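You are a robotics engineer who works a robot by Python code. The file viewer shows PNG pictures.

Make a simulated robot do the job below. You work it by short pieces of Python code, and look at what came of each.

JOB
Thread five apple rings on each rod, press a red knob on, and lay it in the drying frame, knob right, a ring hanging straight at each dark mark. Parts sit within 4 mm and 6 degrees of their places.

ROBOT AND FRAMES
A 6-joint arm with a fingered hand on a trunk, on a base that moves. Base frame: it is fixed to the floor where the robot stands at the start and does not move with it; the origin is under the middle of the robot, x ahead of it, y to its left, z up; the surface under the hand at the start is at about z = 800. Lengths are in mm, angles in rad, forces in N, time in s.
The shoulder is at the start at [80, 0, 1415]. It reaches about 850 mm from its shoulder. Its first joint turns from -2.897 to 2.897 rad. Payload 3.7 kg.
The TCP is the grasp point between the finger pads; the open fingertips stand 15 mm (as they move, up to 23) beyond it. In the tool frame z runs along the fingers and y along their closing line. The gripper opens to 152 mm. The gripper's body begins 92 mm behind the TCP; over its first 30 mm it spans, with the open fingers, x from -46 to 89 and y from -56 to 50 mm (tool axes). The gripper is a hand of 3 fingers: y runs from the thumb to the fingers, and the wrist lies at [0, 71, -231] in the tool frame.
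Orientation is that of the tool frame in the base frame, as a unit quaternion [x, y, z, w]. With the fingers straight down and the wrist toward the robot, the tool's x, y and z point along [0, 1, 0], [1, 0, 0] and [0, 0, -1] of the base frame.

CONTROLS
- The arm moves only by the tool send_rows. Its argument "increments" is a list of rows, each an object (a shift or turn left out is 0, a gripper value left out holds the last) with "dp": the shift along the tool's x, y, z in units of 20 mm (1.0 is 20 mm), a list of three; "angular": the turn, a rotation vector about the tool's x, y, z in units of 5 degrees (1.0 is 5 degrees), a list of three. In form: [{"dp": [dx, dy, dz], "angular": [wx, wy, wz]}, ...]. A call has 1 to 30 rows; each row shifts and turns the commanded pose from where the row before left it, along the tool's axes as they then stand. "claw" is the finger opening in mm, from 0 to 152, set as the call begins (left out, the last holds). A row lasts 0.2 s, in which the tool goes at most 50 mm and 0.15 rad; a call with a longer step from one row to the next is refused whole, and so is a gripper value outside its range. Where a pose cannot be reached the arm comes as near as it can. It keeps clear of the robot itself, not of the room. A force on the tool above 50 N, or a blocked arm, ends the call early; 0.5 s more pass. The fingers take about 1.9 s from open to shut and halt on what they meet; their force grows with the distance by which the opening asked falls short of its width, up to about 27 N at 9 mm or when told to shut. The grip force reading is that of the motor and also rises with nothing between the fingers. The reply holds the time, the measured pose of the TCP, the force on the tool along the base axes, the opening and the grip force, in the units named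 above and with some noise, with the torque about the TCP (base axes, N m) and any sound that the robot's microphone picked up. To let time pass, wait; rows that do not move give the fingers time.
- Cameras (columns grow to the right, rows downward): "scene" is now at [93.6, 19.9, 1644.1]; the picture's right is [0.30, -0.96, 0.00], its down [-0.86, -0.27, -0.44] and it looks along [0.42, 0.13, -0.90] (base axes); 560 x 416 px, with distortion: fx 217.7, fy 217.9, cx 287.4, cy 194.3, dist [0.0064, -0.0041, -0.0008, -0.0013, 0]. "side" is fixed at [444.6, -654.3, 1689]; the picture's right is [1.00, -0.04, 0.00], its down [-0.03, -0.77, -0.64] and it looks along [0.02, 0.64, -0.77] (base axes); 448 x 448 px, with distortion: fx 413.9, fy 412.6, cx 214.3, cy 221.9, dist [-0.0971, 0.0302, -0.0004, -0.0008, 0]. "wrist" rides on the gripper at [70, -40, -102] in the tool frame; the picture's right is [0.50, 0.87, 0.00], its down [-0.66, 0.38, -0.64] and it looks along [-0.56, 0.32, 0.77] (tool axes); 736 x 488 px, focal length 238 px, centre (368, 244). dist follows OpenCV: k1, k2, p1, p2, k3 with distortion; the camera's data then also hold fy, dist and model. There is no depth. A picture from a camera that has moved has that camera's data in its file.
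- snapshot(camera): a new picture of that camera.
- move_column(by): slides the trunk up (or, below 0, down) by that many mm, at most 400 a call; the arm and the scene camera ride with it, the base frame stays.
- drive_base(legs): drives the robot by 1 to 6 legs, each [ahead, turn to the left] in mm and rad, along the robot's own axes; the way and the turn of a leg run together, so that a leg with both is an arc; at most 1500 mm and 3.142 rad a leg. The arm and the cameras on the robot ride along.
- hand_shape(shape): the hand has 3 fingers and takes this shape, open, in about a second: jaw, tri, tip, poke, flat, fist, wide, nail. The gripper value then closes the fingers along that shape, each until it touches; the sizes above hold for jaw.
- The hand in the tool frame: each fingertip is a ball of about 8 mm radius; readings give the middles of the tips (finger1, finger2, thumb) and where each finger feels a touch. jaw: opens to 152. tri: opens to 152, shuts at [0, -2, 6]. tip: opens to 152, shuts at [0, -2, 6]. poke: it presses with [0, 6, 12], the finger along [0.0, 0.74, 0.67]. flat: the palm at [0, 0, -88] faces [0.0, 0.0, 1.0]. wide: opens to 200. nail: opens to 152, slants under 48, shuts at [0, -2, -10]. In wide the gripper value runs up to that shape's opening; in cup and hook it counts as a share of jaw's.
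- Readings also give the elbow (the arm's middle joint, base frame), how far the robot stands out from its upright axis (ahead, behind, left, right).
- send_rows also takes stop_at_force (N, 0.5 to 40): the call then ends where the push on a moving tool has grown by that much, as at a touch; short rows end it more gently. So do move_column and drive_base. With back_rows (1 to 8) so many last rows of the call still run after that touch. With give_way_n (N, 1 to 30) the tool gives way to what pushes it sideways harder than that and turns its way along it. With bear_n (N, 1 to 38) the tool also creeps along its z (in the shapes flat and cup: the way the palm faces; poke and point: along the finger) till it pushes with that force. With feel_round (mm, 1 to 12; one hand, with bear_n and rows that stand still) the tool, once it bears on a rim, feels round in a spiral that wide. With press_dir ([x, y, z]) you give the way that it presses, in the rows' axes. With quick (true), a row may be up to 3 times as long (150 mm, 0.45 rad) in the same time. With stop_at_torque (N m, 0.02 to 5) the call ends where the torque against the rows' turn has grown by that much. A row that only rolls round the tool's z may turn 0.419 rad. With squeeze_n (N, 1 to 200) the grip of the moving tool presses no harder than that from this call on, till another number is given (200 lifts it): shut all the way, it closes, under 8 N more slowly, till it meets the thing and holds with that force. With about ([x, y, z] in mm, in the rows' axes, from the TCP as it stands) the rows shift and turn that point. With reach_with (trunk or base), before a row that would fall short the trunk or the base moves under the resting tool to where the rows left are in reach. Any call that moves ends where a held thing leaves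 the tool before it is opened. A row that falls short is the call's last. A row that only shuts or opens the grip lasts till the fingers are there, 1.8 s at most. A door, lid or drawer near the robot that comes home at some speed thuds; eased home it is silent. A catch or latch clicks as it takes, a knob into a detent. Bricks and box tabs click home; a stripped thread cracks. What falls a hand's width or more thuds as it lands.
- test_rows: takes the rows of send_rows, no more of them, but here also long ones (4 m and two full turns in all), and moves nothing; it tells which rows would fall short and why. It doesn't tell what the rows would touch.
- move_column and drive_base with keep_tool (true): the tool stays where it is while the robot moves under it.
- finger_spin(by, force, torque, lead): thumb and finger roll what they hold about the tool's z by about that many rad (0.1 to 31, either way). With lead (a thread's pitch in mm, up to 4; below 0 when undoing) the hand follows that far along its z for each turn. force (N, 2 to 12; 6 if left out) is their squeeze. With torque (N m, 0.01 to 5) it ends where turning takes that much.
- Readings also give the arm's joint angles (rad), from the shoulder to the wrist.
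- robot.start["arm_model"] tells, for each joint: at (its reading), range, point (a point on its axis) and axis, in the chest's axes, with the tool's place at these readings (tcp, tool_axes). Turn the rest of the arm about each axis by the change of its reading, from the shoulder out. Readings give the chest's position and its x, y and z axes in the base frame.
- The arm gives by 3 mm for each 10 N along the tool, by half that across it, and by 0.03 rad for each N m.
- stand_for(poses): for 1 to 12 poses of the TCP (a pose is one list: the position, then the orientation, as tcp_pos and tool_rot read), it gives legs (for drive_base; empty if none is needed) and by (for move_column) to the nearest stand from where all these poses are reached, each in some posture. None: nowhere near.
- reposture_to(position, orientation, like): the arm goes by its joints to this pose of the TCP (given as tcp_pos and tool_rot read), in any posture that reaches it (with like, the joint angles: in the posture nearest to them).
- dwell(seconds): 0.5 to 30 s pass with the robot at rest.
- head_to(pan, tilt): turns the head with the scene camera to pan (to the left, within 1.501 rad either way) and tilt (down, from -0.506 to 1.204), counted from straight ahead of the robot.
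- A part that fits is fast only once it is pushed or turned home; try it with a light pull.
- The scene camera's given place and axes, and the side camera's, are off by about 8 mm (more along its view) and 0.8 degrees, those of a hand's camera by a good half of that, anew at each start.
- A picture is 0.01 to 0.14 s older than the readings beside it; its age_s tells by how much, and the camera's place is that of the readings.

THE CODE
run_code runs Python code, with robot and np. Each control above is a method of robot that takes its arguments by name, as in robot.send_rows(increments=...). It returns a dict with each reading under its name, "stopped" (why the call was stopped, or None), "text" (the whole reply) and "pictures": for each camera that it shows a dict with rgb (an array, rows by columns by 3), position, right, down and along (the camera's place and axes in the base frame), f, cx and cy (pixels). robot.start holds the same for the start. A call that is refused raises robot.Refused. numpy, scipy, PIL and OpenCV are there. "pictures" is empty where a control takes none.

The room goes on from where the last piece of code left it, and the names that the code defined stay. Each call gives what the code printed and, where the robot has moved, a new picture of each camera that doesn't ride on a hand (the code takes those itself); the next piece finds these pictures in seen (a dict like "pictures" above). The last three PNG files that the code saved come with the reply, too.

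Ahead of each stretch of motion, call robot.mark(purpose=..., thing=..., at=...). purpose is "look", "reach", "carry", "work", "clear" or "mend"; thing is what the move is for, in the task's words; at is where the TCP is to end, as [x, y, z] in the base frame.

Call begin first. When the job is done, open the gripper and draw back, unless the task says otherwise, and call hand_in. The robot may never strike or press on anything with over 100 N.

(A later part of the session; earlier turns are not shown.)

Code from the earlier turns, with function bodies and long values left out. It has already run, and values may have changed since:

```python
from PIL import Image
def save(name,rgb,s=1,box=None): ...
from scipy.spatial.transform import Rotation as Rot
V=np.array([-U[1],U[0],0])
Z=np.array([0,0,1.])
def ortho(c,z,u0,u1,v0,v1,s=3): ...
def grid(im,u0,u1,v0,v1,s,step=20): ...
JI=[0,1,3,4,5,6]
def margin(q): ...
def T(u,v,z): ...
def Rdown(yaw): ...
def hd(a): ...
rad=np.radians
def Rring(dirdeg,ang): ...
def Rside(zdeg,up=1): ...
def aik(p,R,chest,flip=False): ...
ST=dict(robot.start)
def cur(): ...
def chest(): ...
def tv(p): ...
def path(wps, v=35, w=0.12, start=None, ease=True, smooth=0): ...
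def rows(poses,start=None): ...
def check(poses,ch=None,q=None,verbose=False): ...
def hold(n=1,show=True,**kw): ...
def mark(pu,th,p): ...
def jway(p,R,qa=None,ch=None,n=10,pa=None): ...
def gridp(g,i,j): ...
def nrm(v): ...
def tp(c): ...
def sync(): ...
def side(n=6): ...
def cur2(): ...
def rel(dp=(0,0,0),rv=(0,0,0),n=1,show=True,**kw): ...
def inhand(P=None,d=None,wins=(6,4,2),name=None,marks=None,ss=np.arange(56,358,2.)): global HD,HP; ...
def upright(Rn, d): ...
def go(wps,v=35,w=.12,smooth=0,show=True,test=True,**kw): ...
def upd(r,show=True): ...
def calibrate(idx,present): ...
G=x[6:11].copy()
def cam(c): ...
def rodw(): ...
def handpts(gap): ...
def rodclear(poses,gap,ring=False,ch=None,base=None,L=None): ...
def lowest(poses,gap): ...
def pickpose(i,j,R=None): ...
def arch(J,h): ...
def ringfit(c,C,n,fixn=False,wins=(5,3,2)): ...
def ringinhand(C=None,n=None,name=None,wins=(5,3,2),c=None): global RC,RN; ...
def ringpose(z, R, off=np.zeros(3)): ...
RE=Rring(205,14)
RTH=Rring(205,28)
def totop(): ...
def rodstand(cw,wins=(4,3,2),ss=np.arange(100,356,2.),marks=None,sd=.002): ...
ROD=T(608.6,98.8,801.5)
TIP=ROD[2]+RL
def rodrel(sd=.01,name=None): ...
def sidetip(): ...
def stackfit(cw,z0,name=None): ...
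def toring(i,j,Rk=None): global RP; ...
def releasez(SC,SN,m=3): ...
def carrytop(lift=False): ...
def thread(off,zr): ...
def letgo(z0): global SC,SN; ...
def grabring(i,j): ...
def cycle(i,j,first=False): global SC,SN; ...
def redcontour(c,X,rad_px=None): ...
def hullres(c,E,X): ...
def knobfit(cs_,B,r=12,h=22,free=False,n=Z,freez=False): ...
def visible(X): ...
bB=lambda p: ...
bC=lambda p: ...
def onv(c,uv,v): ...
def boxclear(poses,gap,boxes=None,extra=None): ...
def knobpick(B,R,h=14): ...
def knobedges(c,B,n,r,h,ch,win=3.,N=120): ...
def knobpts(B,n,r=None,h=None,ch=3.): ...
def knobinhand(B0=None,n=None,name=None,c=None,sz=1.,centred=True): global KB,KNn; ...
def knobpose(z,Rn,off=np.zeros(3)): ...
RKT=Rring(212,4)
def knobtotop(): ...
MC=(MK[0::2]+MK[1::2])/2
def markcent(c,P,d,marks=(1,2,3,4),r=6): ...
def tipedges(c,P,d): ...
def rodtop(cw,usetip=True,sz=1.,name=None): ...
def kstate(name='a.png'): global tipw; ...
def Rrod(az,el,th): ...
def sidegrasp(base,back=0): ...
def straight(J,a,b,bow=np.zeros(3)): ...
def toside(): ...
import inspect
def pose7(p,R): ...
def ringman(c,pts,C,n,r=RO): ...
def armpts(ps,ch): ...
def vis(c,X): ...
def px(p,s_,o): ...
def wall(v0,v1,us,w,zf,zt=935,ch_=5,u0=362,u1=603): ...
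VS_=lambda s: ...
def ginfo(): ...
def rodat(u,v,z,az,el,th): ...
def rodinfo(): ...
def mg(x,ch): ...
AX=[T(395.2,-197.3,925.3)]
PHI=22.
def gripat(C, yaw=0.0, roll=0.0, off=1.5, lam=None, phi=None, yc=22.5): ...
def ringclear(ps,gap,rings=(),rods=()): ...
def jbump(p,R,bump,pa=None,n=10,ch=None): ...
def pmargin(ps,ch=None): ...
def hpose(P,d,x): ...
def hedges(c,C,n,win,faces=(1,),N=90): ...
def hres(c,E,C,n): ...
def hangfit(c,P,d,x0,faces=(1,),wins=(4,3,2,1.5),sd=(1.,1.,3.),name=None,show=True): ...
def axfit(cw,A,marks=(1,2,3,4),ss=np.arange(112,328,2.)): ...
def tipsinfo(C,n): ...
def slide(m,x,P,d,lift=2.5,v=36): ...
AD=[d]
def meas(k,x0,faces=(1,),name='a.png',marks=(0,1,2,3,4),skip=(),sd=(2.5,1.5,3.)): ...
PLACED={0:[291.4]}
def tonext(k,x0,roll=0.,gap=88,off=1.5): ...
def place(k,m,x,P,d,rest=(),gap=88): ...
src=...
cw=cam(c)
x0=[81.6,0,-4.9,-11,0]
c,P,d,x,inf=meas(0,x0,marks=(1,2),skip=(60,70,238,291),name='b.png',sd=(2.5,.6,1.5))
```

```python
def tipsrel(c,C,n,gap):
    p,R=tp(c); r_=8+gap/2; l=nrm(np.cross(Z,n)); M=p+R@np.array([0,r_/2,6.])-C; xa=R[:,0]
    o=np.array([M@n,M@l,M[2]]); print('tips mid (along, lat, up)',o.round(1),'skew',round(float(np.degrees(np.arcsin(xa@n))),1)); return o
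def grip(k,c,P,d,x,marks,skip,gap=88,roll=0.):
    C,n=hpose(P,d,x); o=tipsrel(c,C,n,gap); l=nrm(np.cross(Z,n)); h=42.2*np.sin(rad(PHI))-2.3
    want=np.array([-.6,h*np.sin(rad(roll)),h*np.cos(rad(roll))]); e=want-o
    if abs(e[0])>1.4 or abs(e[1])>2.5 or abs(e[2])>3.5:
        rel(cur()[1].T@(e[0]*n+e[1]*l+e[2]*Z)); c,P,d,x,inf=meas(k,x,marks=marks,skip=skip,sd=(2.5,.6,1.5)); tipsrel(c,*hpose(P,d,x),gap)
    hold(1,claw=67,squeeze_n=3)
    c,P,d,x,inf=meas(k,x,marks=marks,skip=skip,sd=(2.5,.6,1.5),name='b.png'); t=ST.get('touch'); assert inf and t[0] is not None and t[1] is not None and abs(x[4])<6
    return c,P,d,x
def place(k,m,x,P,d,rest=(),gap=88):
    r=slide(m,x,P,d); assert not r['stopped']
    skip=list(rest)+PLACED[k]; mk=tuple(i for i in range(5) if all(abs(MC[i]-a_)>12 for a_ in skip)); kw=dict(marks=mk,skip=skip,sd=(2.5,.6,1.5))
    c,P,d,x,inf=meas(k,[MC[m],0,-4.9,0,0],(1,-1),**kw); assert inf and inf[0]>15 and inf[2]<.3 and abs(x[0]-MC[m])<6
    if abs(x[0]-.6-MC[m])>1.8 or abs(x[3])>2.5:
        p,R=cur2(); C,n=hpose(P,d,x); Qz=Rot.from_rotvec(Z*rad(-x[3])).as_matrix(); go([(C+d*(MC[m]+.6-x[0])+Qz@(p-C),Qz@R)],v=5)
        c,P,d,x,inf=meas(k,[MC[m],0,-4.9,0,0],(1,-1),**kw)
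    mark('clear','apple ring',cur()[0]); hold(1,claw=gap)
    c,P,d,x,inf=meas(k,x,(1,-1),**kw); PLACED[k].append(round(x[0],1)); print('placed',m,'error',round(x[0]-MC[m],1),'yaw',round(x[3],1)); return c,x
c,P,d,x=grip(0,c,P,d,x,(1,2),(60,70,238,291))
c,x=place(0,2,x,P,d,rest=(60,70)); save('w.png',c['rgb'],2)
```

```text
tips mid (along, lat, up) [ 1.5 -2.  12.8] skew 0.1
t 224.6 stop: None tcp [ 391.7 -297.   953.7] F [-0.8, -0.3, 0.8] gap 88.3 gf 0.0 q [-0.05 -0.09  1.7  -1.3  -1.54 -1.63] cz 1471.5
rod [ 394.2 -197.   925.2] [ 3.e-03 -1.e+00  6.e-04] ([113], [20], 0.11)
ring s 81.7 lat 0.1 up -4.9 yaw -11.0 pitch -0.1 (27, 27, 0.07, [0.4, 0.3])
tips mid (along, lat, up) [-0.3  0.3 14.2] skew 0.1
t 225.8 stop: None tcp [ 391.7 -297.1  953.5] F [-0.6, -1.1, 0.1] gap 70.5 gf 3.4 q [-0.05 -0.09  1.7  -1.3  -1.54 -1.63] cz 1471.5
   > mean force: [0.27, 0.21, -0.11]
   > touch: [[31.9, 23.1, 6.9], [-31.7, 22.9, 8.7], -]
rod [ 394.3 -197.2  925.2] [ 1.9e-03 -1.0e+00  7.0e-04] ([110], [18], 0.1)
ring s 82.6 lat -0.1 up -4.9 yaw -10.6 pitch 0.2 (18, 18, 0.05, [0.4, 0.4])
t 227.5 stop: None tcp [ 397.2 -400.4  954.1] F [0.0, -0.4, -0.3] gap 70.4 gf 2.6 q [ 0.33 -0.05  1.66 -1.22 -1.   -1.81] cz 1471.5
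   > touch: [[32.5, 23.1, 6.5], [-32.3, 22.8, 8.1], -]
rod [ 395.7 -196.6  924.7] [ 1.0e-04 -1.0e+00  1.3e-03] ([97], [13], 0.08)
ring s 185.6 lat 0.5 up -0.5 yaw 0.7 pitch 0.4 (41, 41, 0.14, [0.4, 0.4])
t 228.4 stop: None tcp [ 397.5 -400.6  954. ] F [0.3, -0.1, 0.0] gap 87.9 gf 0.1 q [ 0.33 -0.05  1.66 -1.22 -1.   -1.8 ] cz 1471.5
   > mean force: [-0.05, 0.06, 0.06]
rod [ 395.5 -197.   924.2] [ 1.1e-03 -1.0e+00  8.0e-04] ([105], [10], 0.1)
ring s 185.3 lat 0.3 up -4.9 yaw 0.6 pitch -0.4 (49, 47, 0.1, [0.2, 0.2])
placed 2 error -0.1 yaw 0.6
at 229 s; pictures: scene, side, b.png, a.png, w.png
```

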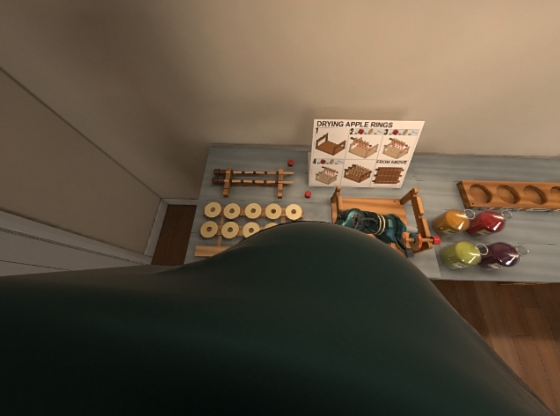

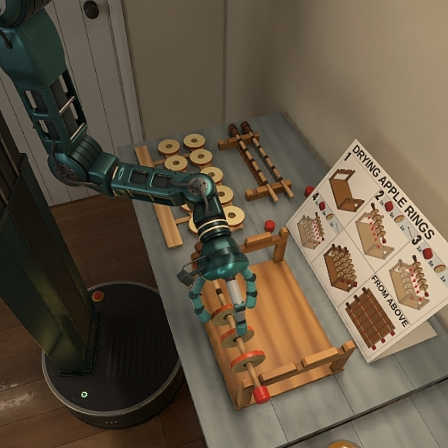

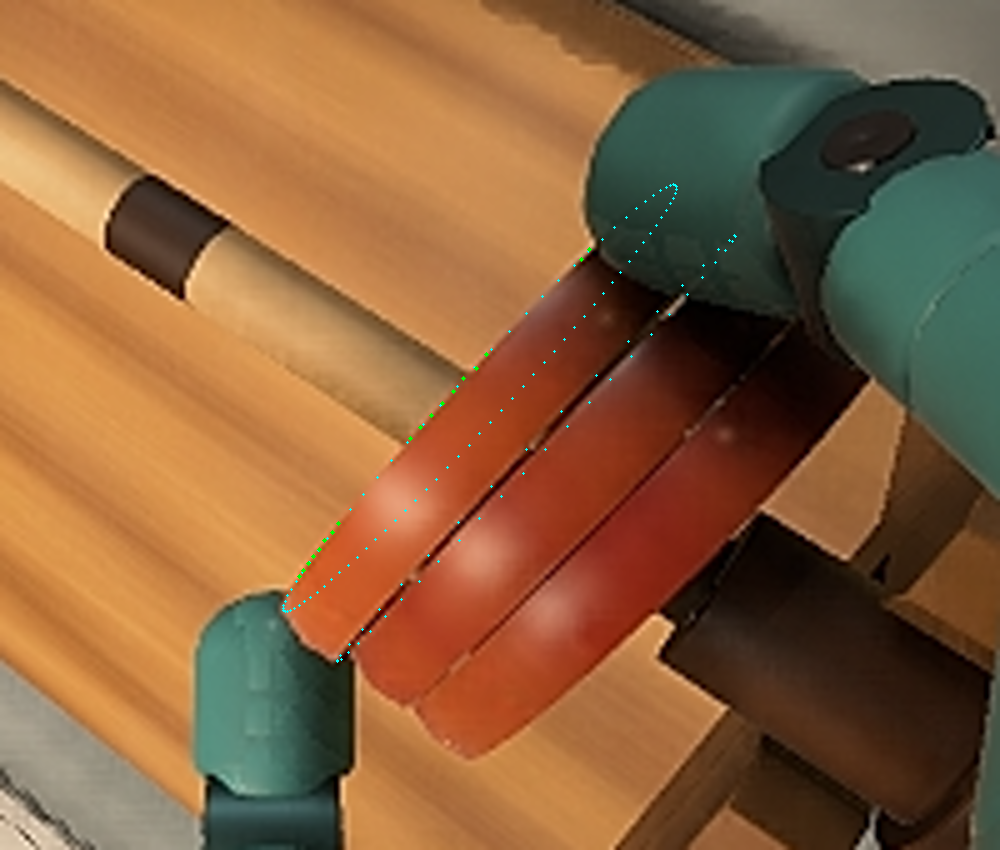

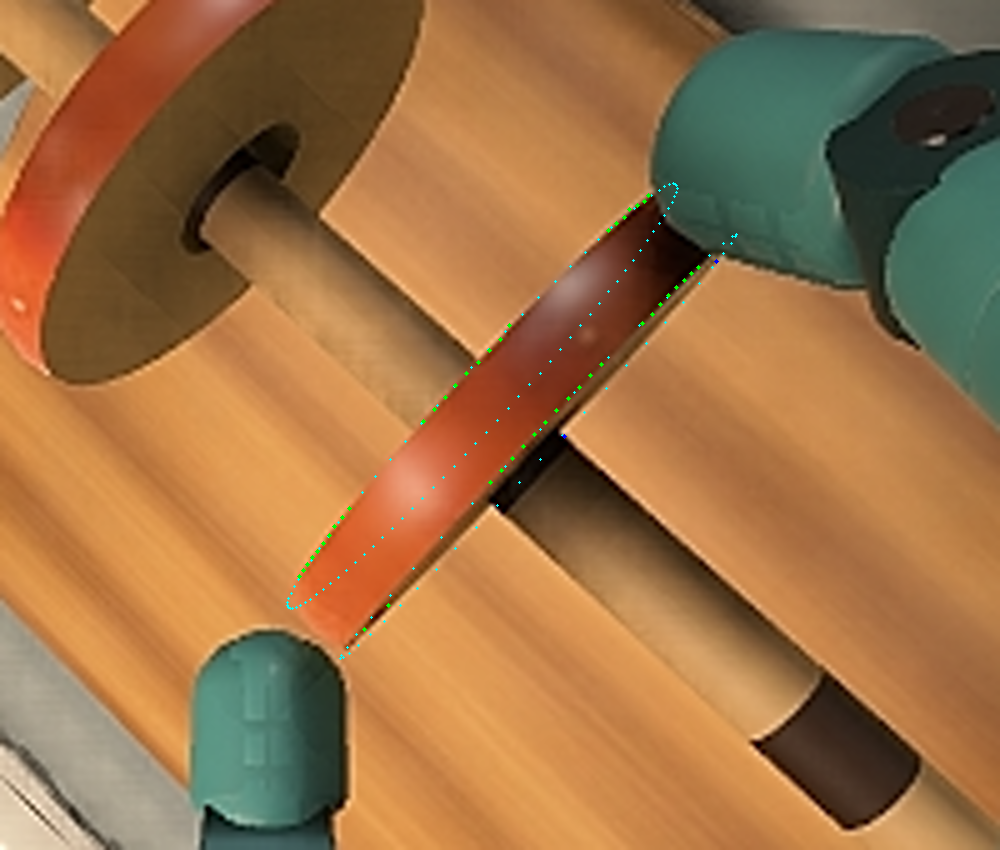

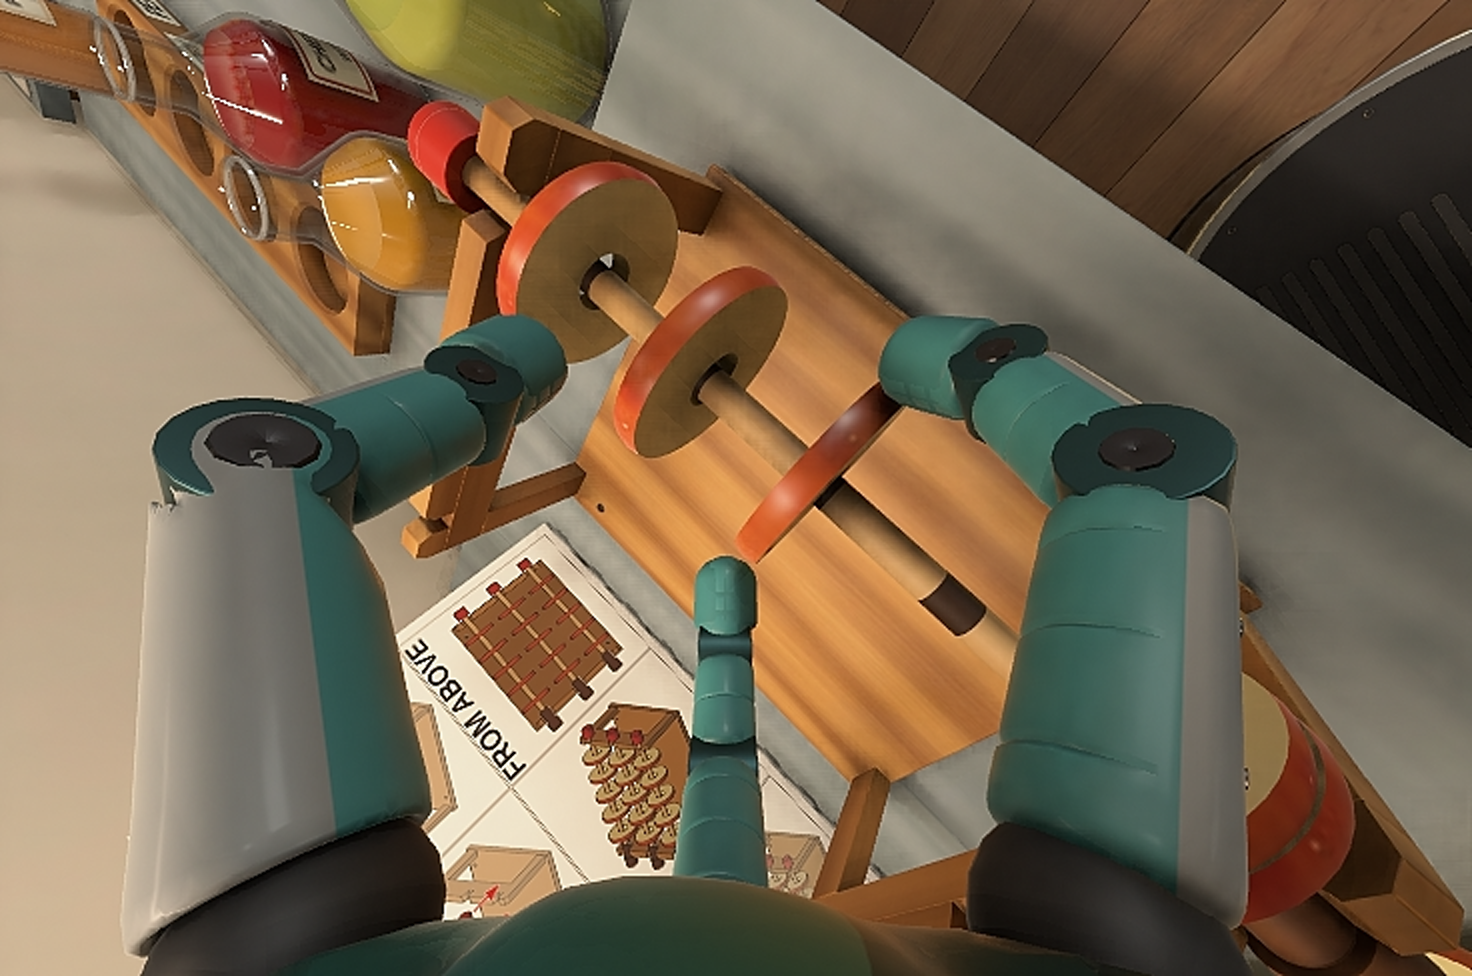

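```python
for s_ in (72.4,63):
    g=gripat(hpose(AX[0],AD[0],[s_,0,-4.9,-11,0])[0],-11); print(s_,boxclear([g],88))
x0=[72.4,0,-4.9,-10.8,0]; r=tonext(0,x0,off=1.0)
sk=(62,185,238,291); c,P,d,x,inf=meas(0,x0,marks=(1,),skip=sk,name='b.png',sd=(2.5,.6,1.5)); assert inf and abs(x[0]-x0[0])<3
c,P,d,x=grip(0,c,P,d,x,(1,),sk)
c,x=place(0,1,x,P,d,rest=(62,)); save('w.png',c['rgb'],2)
```

```text
72.4 [9]
63 [7]
t 230.1 stop: None tcp [ 390.9 -284.5  955.1] F [-0.2, -0.4, 0.6] gap 88.0 gf 0.1 q [-0.09 -0.11  1.73 -1.29 -1.58 -1.62] cz 1471.5
rod [ 394.2 -197.7  924.5] [ 0.0011 -1.      0.0011] ([84], [10], 0.1)
ring s 71.7 lat -0.2 up -4.9 yaw -10.8 pitch -1.6 (36, 36, 0.1, [0.2, 0.3])
tips mid (along, lat, up) [-4.2 -1.  15.7] skew -0.2
t 230.7 stop: None tcp [ 391.9 -289.7  952.5] F [0.2, -0.1, 0.9] gap 88.0 gf 0.1 q [-0.08 -0.1   1.71 -1.29 -1.56 -1.61] cz 1471.5
rod [ 394.5 -197.9  924.2] [ 1.e-04 -1.e+00  4.e-04] ([80], [10], 0.1)
ring s 71.9 lat -0.7 up -4.9 yaw -11.0 pitch -1.4 (34, 34, 0.1, [0.2, 0.3])
tips mid (along, lat, up) [-0.9  0.8 12.9] skew 0.2
t 231.9 stop: None tcp [ 391.7 -289.6  952.7] F [0.8, 0.8, 0.4] gap 69.8 gf 2.7 q [-0.08 -0.1   1.71 -1.29 -1.56 -1.61] cz 1471.5
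   > mean force: [0.09, 0.05, 0.39]
   > touch: [[33.5, 23.9, 7.9], [-32.6, 23.0, 7.3], -]
rod [ 394.5 -197.9  924.1] [ 1.e-03 -1.e+00 -1.e-04] ([74], [10], 0.12)
ring s 72.6 lat 0.4 up -4.9 yaw -10.9 pitch -0.4 (22, 22, 0.16, [0.5, 0.4])
t 233.4 stop: None tcp [ 397.5 -350.9  953.1] F [-1.4, 0.3, 4.6] gap 69.0 gf 2.8 q [ 0.18 -0.13  1.74 -1.24 -1.14 -1.75] cz 1472.4
   > touch: [[33.0, 22.9, 6.9], [-31.2, 23.9, 6.7], -]
rod [ 395.7 -198.3  924. ] [-5.e-04 -1.e+00  1.e-03] ([101], [10], 0.08)
ring s 133.0 lat 1.5 up -4.7 yaw 0.5 pitch -0.8 (54, 52, 0.22, [0.2, 0.3])
t 234.8 stop: None tcp [ 396.5 -350.1  951.9] F [-0.1, 0.2, 0.6] gap 87.5 gf 0.1 q [ 0.17 -0.13  1.74 -1.24 -1.14 -1.74] cz 1471.6
   > mean force: [-0.4, 0.27, 1.5]
rod [ 395.9 -197.2  925.2] [ 0.001  -1.      0.0027] ([99], [10], 0.09)
ring s 132.9 lat -0.6 up -5.0 yaw -0.5 pitch 0.1 (76, 76, 0.13, [0.2, 0.1])
placed 1 error -0.0 yaw -0.5
at 235 s; pictures: scene, side, b.png, a.png, w.png
```

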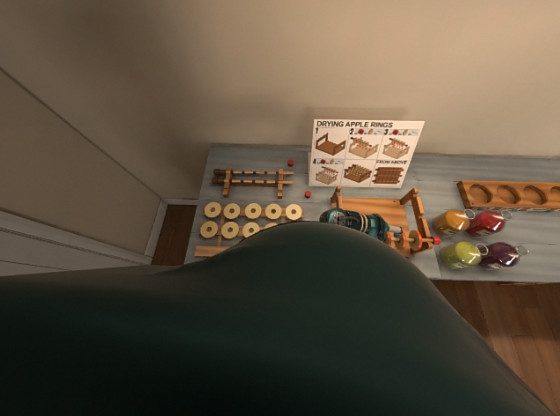

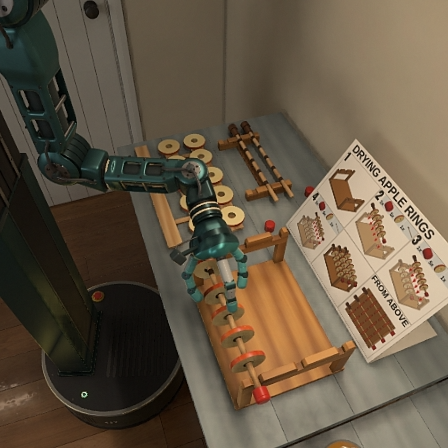

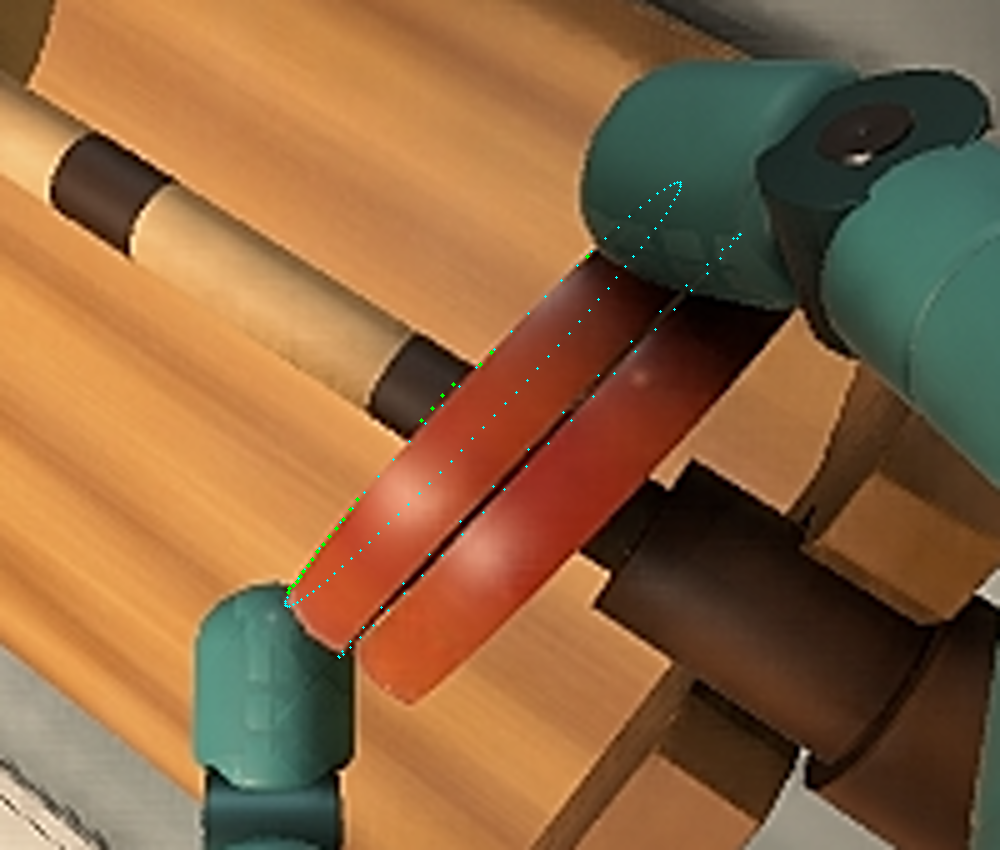

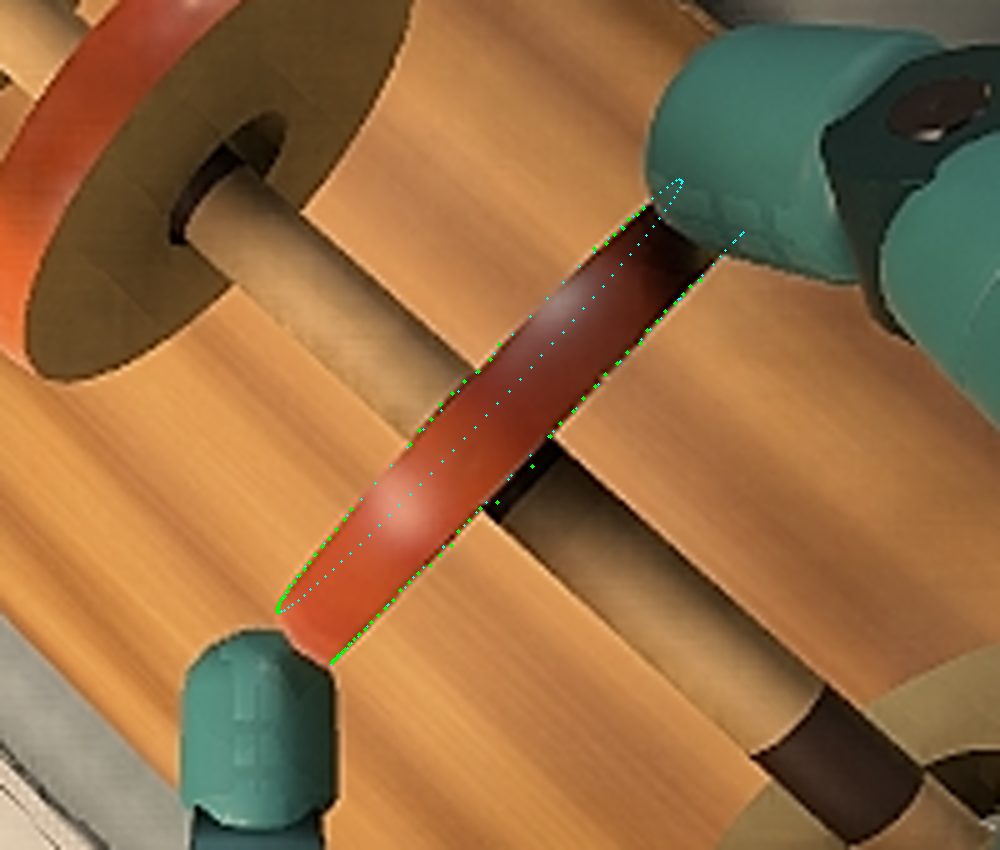

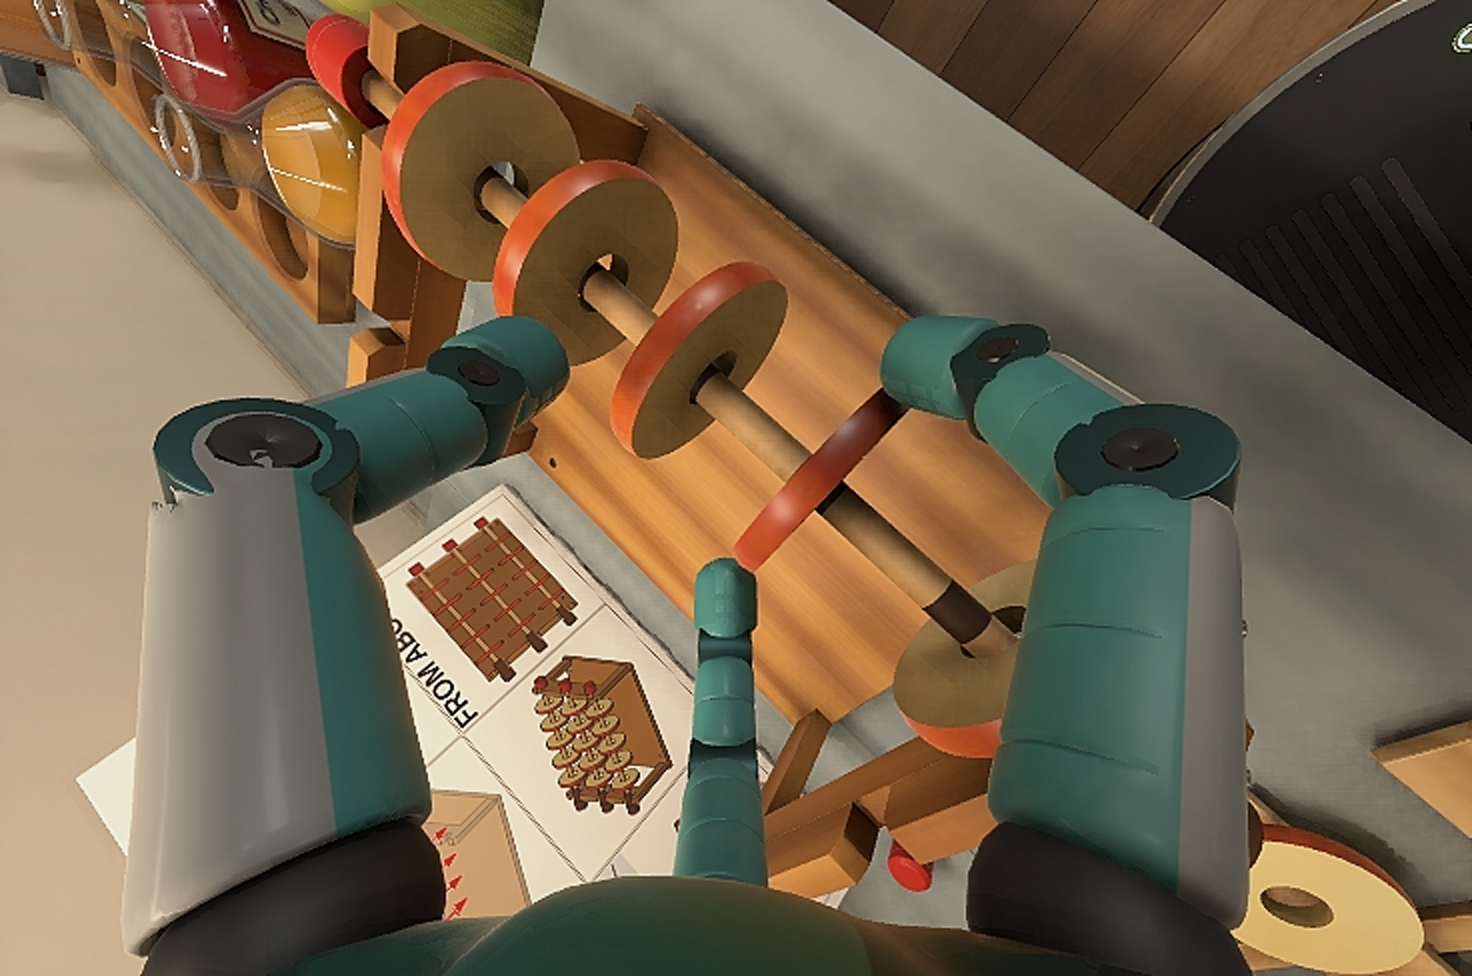

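```python
exec(inspect.getsource(slide).replace("at(s1,0,R1)]","at(s1,1.,R1)]")) if False else None
def slide(m,x,P,d,lift=2.8,v=36):
    p,R=cur2(); C,n=hpose(P,d,x); Ct=R.T@(C-p); Qz=Rot.from_rotvec(Z*rad(-x[3])).as_matrix(); R1=Qz@R
    at=lambda s_,up,RR_:(hpose(P,d,[s_,0,-4.9+up,0,0])[0]-RR_@Ct,RR_)
    s1=MC[m]+.4; sg=np.sign(s1-x[0]); L_=abs(s1-x[0]); Rh=Rot.from_rotvec(Z*rad(-x[3]*.35)).as_matrix()@R
    W=[at(x[0]+sg*min(8,L_/3),lift,Rh),at(x[0]+sg*min(26,L_*.6),lift,R1),at(s1-sg*min(6,L_/5),lift*.9,R1),at(s1,1.,R1)]
    ps=path(W[:2],v=12,w=.08,ease=False); ps+=path(W[2:3],v=v,start=ps[-1],ease=False); ps+=path(W[3:],v=8,start=ps[-1],ease=False)
    mark('carry','apple ring',W[-1][0]); rw=rows(ps,(p,R)); t=robot.test_rows(increments=rw)['text']; assert 'fall short' not in t,t
    return upd(robot.send_rows(increments=rw))
x0=[62.6,0,-4.9,-10.5,0]; r=tonext(0,x0,off=2.0)
sk=(133,185,238,291); c,P,d,x,inf=meas(0,x0,(1,-1),marks=(0,),skip=sk,name='b.png',sd=(2.5,.6,1.5)); assert inf and abs(x[0]-x0[0])<3
c,P,d,x=grip(0,c,P,d,x,(0,),sk)
r=slide(0,x,P,d)
c,P,d,x,inf=meas(0,[MC[0],0,-4.9,0,0],(1,-1),marks=(0,1),skip=sk,sd=(2.5,.6,1.5)); save('w.png',c['rgb'],2)
```

```text
t 236.0 stop: None tcp [ 387.8 -278.3  955.1] F [-0.3, -0.8, -0.6] gap 87.7 gf 0.0 q [-0.12 -0.12  1.74 -1.3  -1.59 -1.61] cz 1471.6
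rod [ 395.2 -197.2  924.7] [-1.3e-03 -1.0e+00  3.0e-04] ([49], [10], 0.1)
ring s 62.7 lat -1.0 up -4.4 yaw -10.0 pitch 0.9 (71, 71, 0.1, [0.2, 0.2])
tips mid (along, lat, up) [-1.2 -4.3 14. ] skew -0.3
t 236.5 stop: None tcp [ 390.8 -278.7  953.7] F [0.5, 0.1, 1.3] gap 87.7 gf 0.1 q [-0.11 -0.11  1.73 -1.29 -1.59 -1.61] cz 1471.6
rod [ 394.5 -196.7  925.1] [ 1.5e-03 -1.0e+00  6.0e-04] ([55], [10], 0.1)
ring s 62.9 lat -0.3 up -4.9 yaw -9.8 pitch 0.8 (31, 31, 0.08, [0.4, 0.3])
tips mid (along, lat, up) [-0.3 -1.5 13.3] skew -0.6
t 237.7 stop: None tcp [ 390.8 -278.7  953.6] F [0.8, -0.1, -0.9] gap 69.9 gf 3.4 q [-0.11 -0.11  1.73 -1.29 -1.59 -1.61] cz 1471.6
   > mean force: [-0.04, 0.21, -0.15]
   > touch: [[31.8, 23.2, 7.0], [-32.6, 23.5, 7.5], -]
rod [ 393.7 -196.7  925.5] [ 2.e-04 -1.e+00  0.e+00] ([53], [9], 0.09)
ring s 63.5 lat -0.0 up -4.9 yaw -9.4 pitch 1.0 (22, 22, 0.05, [0.5, 0.3])
t 239.2 stop: None tcp [ 395.3 -296.6  955.7] F [0.8, -0.5, 0.4] gap 69.9 gf 2.5 q [-0.03 -0.18  1.79 -1.27 -1.36 -1.68] cz 1471.6
   > touch: [[31.9, 22.6, 7.1], [-31.4, 23.8, 8.1], -]
rod [ 395.2 -197.4  925.6] [ 7.e-04 -1.e+00  1.e-03] ([73], [4], 0.09)
ring s 81.3 lat 0.3 up -4.9 yaw -0.4 pitch 1.8 (53, 53, 0.12, [0.3, 0.2])
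at 239 s; pictures: scene, side, b.png, a.png, w.png
```

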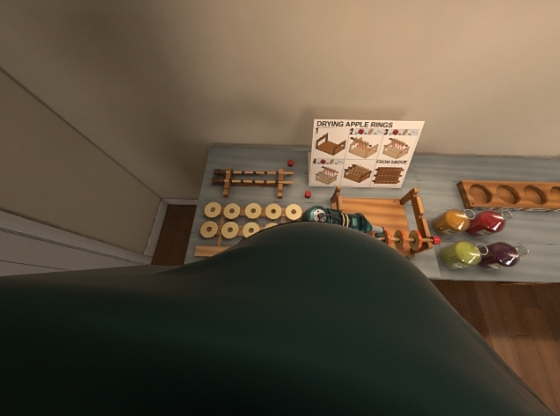

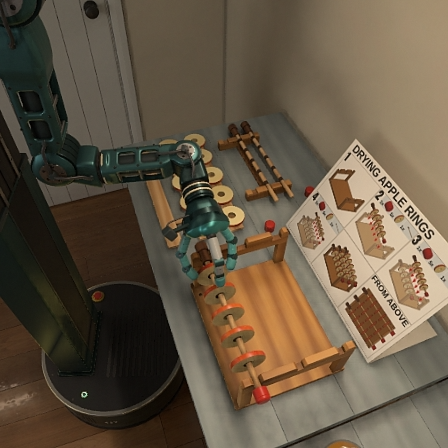

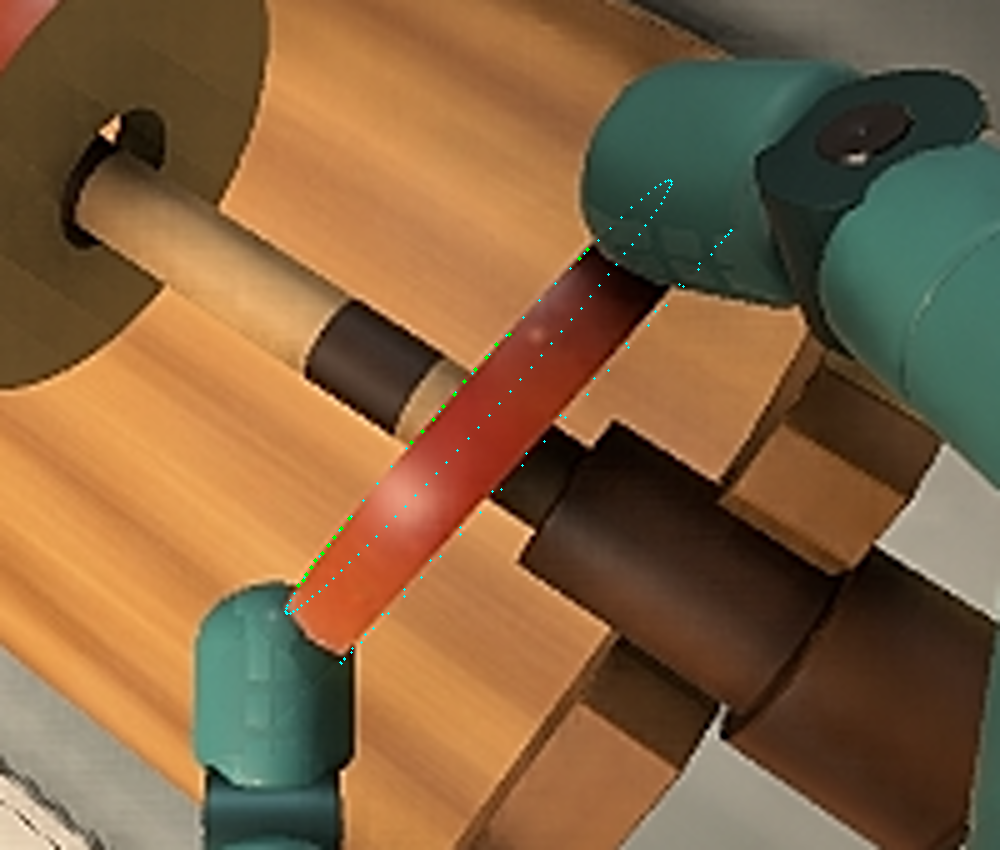

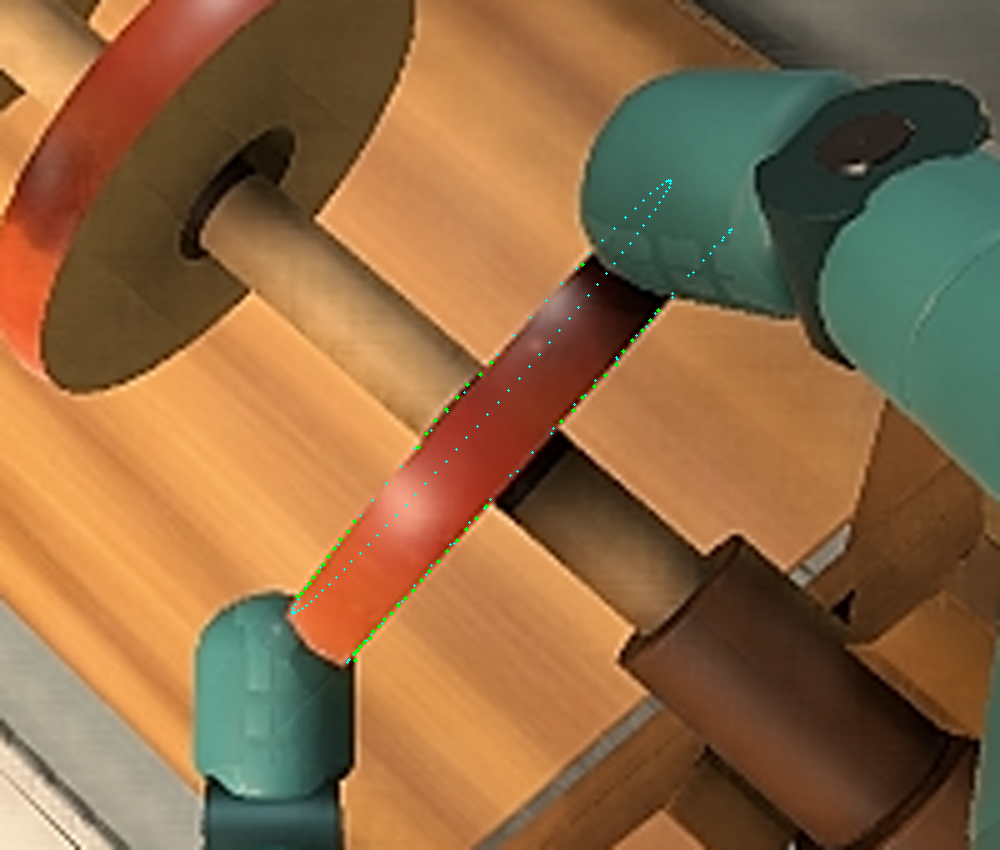

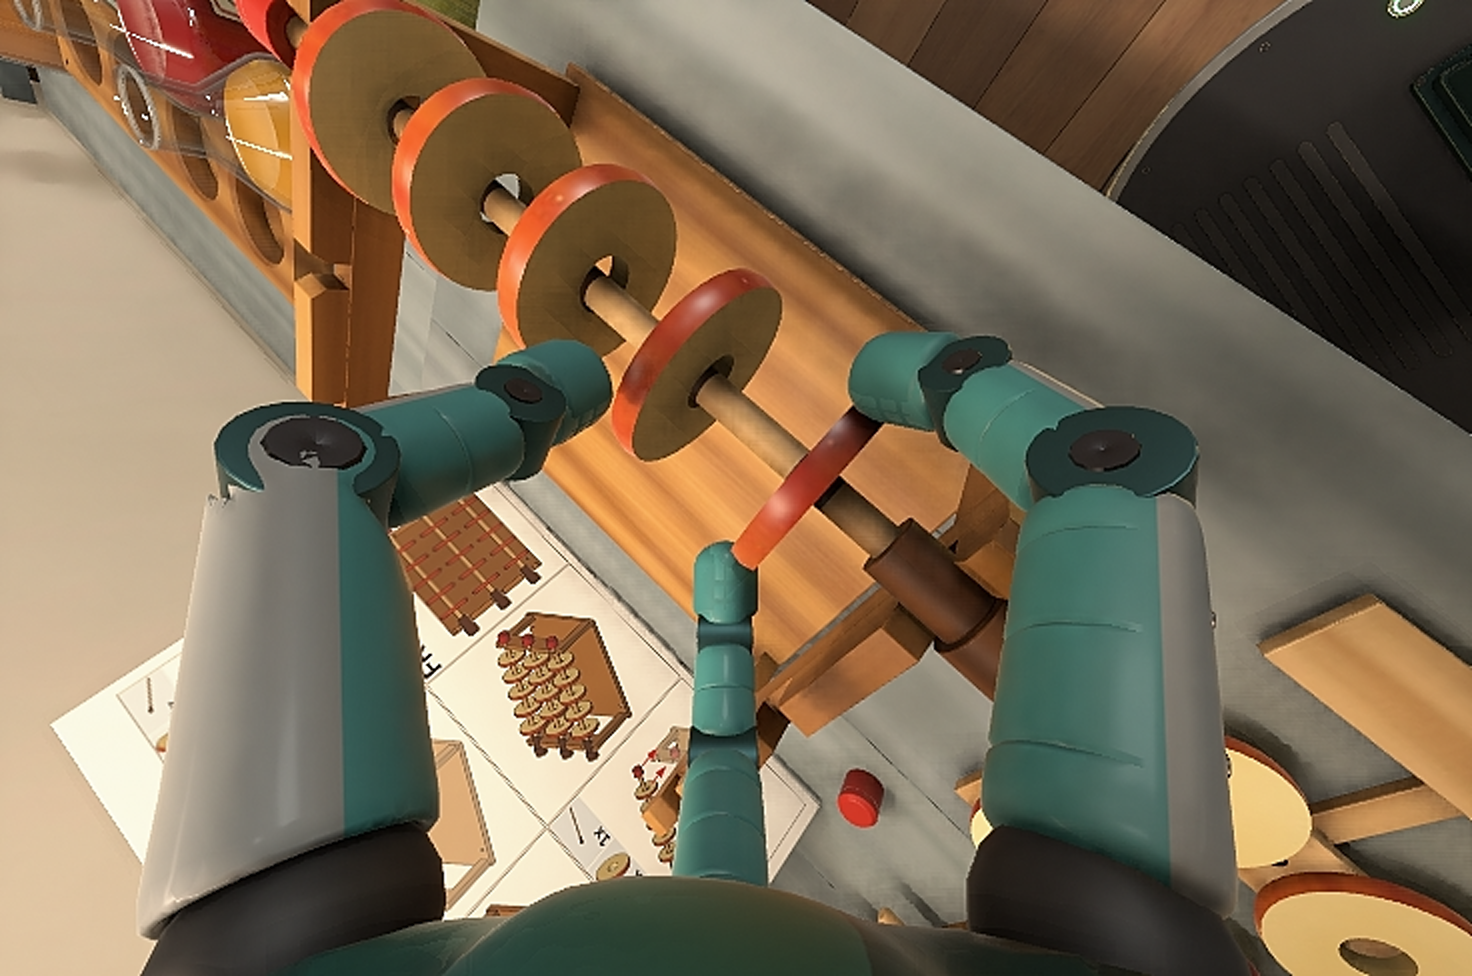

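```python
mark('clear','apple ring',cur()[0]); hold(1,claw=88)
c,P,d,x,inf=meas(0,x,(1,-1),marks=(0,1),skip=sk,sd=(2.5,.6,1.5)); PLACED[0].append(round(x[0],1))
cw=cam(c)
for m in (1,2,3,4): hangfit(cw,P,d,[MC[m],0,-4.9,0,0],faces=(-1,),sd=(1,.5,1))
print(PLACED)
def qinfo(p,R,ch):
    q=aik(p,R,ch); return None if q is None else (round(float(margin(q)),2),q[JI].round(2).tolist())
RC0,RN0=RC.copy(),RN.copy(); print(RC,RN,TIP,ROD)
for cz in (1350,1400,1470):
    ch=np.array([96,0,cz]); print(cz)
    for nm,pp,RR_ in (('pick',T(664,171,832),Rdown(np.pi)),('pickflip',T(674,171,832),Rdown(0)),('stand',T(603,98,942),Rside(-42)),('standflip',T(606,98,942),Rside(0,-1)),('standflip2',T(606,98,942),Rside(30,-1)),
        ('ring10',gridp(G,1,0),Rring(203,5)),('ring14',gridp(G,1,4),Rring(203,5)),('ring24',gridp(G,2,4),Rring(203,5)),('top',*ringpose(TIP+18,RE)),('via',*ringpose(TIP+30,Rring(205,22),65*hd(rad(200)))),('mid',*ringpose(TIP-88,RTH)),('low',*ringpose(870,RTH)),('knobtop',T(609,99,1200),RKT)):
        print('  ',nm,qinfo(pp,RR_,ch))
```

```text
t 240.3 stop: None tcp [ 395.4 -296.4  955.9] F [-0.4, 0.1, 0.4] gap 87.9 gf 0.1 q [-0.04 -0.18  1.79 -1.27 -1.36 -1.68] cz 1471.6
   > mean force: [0.12, -0.32, -0.05]
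rod [ 394.4 -197.   926.4] [ 0.0014 -1.      0.0012] ([69], [3], 0.06)
ring s 79.8 lat -0.1 up -1.1 yaw 0.5 pitch -0.2 (63, 62, 0.19, [0.1, 0.2])
ring s 135.7 lat 2.7 up -10.3 yaw -0.3 pitch 0.7 (62, 26, 0.14, [0.2, 0.2])
ring s 181.9 lat 0.4 up -4.8 yaw 5.3 pitch -1.2 (15, 10, 0.13, [0.3, 1.1])
ring s 237.2 lat -1.0 up -5.0 yaw -6.0 pitch 0.2 (16, 14, 0.13, [0.4, 0.5])
ring s 287.8 lat 1.1 up -4.7 yaw 2.0 pitch -0.1 (48, 42, 0.22, [0.6, 0.7])
{0: [291.4, np.float64(237.4), np.float64(185.3), np.float64(132.9), np.float64(79.8)]}
[-1.25914575  0.3929428   5.57268774] [-0.08615102 -0.04566709 -0.99523491] 1163.5 [555.47927941 267.57834393 801.5       ]
1350
   pick (0.43, [-0.77, 0.58, 1.05, -0.36, -1.02, -2.57])
   pickflip None
   stand (0.05, [-1.15, 0.12, 1.3, -1.69, -0.9, -2.95])
   standflip (0.49, [-1.1, 0.03, 1.41, -1.58, -1.51, 0.13])
   standflip2 (0.92, [-0.72, -0.2, 1.65, -1.74, -0.62, 0.21])
   ring10 (0.28, [-1.37, 0.38, 1.34, -0.75, -1.73, -1.5])
   ring14 (0.44, [-0.43, -0.28, 2.12, -0.48, -1.26, -2.32])
   ring24 (0.64, [-0.39, -0.03, 1.89, -0.45, -1.26, -2.36])
   top (-0.16, [-0.75, 0.87, 2.08, -0.76, -2.16, -2.68])
   via (-0.27, [-0.78, 0.81, 2.46, -0.89, -2.28, -2.84])
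   mid (0.24, [-0.75, 0.42, 2.27, -0.63, -1.77, -2.33])
   low (0.73, [-0.75, 0.07, 1.84, -0.69, -1.14, -1.86])
   knobtop (-0.21, [-0.73, 0.96, 1.91, -0.69, -2.21, -2.8])
1400
   pick (0.55, [-0.77, 0.62, 0.77, -0.43, -0.8, -2.46])
   pickflip None
   stand (0.34, [-1.15, 0.19, 0.99, -1.86, -0.95, -2.67])
   standflip (0.49, [-1.1, 0.09, 1.13, -1.59, -1.52, 0.35])
   standflip2 (0.87, [-0.72, -0.14, 1.4, -1.99, -0.68, 0.52])
   ring10 (0.43, [-1.37, 0.39, 1.12, -0.74, -1.58, -1.37])
   ring14 (0.63, [-0.43, -0.29, 1.94, -0.52, -1.1, -2.22])
   ring24 (0.73, [-0.39, -0.04, 1.71, -0.49, -1.09, -2.27])
   top (-0.06, [-0.75, 0.73, 2.09, -0.71, -2.07, -2.58])
   via (-0.16, [-0.78, 0.62, 2.48, -0.79, -2.17, -2.69])
   mid (0.36, [-0.75, 0.29, 2.2, -0.61, -1.61, -2.22])
   low (0.9, [-0.75, 0.05, 1.67, -0.75, -1.0, -1.72])
   knobtop (-0.13, [-0.73, 0.83, 1.94, -0.65, -2.13, -2.72])
1470
   pick None
   pickflip None
   stand None
   standflip None
   standflip2 (0.58, [-0.72, 0.0, 0.91, -2.29, -0.86, 0.93])
   ring10 (0.57, [-1.37, 0.52, 0.61, -0.78, -1.3, -1.1])
   ring14 (0.9, [-0.43, -0.25, 1.64, -0.61, -0.87, -2.05])
   ring24 (0.9, [-0.39, -0.0, 1.4, -0.58, -0.86, -2.1])
   top (0.09, [-0.75, 0.55, 2.07, -0.65, -1.91, -2.44])
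   via (0.04, [-0.78, 0.38, 2.44, -0.69, -1.97, -2.48])
   mid (0.5, [-0.75, 0.16, 2.07, -0.62, -1.4, -2.07])
   low (1.19, [-0.75, 0.08, 1.37, -0.91, -0.81, -1.47])
   knobtop (0.02, [-0.73, 0.66, 1.93, -0.59, -1.99, -2.6])
at 241 s; pictures: scene, side, a.png
```

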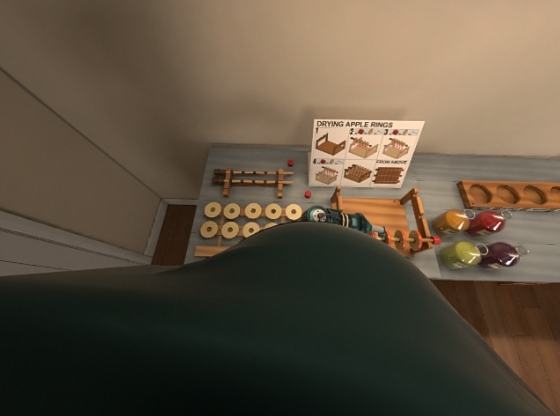

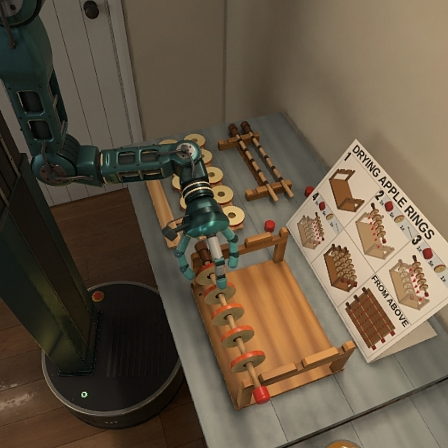

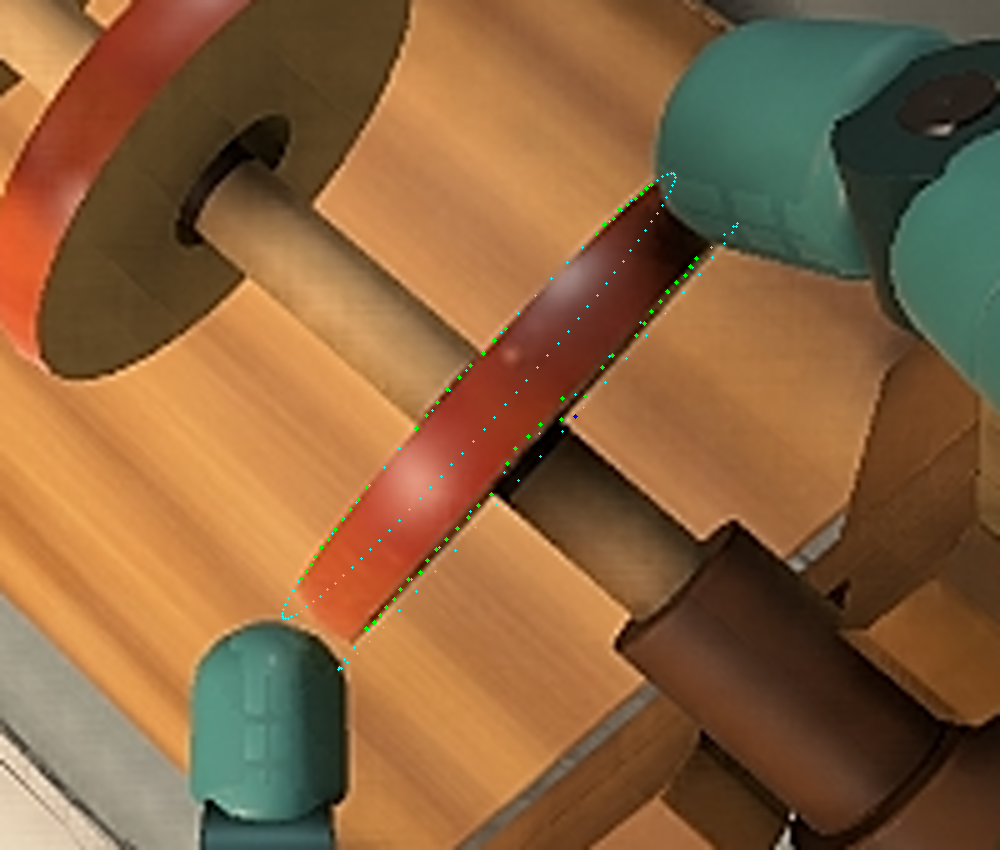

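```python
RPK=Rdown(np.pi); pk=T(668.6-4.7,173,827.3+5.3)
p,R=cur2(); w1=(p+48*Z+8*V,R); pre=(pk+(40+75)*Z,RPK)
J=straight(jway(*pre,qa=aik(*w1,chest()),pa=w1,n=8),w1[0],pre[0],25*Z); W=[w1]+J
ps=path(W,v=46,w=.14,smooth=1.2); check(ps); R1=[AX[0]-V*s_-4.9*Z for s_ in MC]
print(ringclear(ps,88,R1,AX[:1]),boxclear(ps,88),lowest(ps,88))
assert min(ringclear(ps[1:],88,R1,AX[:1]))>1 and min(boxclear(ps,88))>8
mark('clear','apple ring',w1[0]); go([w1],v=26)
mark('reach','second rod',pk); r=go(J,v=46,w=.14,smooth=1.2,claw=34,squeeze_n=200)
r=upd(robot.move_column(by=-75))
p,R=cur2(); c=inhand(R.T@(T(668.6,312,827.3)-p),R.T@-V,name='w.png')
s=side(8); im=ortho(s,924,345,440,-600,-180,4); Image.fromarray(grid(im,345,440,-600,-180,4,10)).save('o.png')
```

```text
rows 15 margin 0.43 jump 0.21 end [-0.77  0.58  1.02 -0.37 -0.99 -2.55]
[12, 28, 49, 52, 62, 84, 111, 142, 176, 210, 245, 282, 321, 361, 381] [29, 30, 38, 52, 71, 81, 102, 130, 164, 201, 230, 256, 285, 319, 335] [947, 966, 975, 975, 976, 976, 974, 972, 969, 964, 958, 951, 944, 935, 931]
t 241.6 stop: None tcp [ 394.9 -289.2 1000.9] F [0.0, -0.4, 0.7] gap 87.8 gf 0.1 q [-0.07 -0.18  1.98 -1.25 -1.45 -1.84] cz 1471.6
t 244.9 stop: None tcp [664.2 175.  947.7] F [-0.3, -0.3, -0.1] gap 33.5 gf 0.0 q [-0.78  0.58  1.01 -0.37 -0.99 -2.55] cz 1471.6
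t 246.4 stop: None tcp [663.2 175.3 872.9] F [0.1, -0.5, -0.1] gap 33.5 gf 0.0 q [-0.78  0.58  1.02 -0.37 -0.99 -2.55] cz 1398.2
rod in hand: s 137.1 [ 0.  -2.9 45.3] [1.e+00 6.e-04 5.e-04] ([125], [35], 0.07)
at 246 s; pictures: scene, side, w.png, o.png
```

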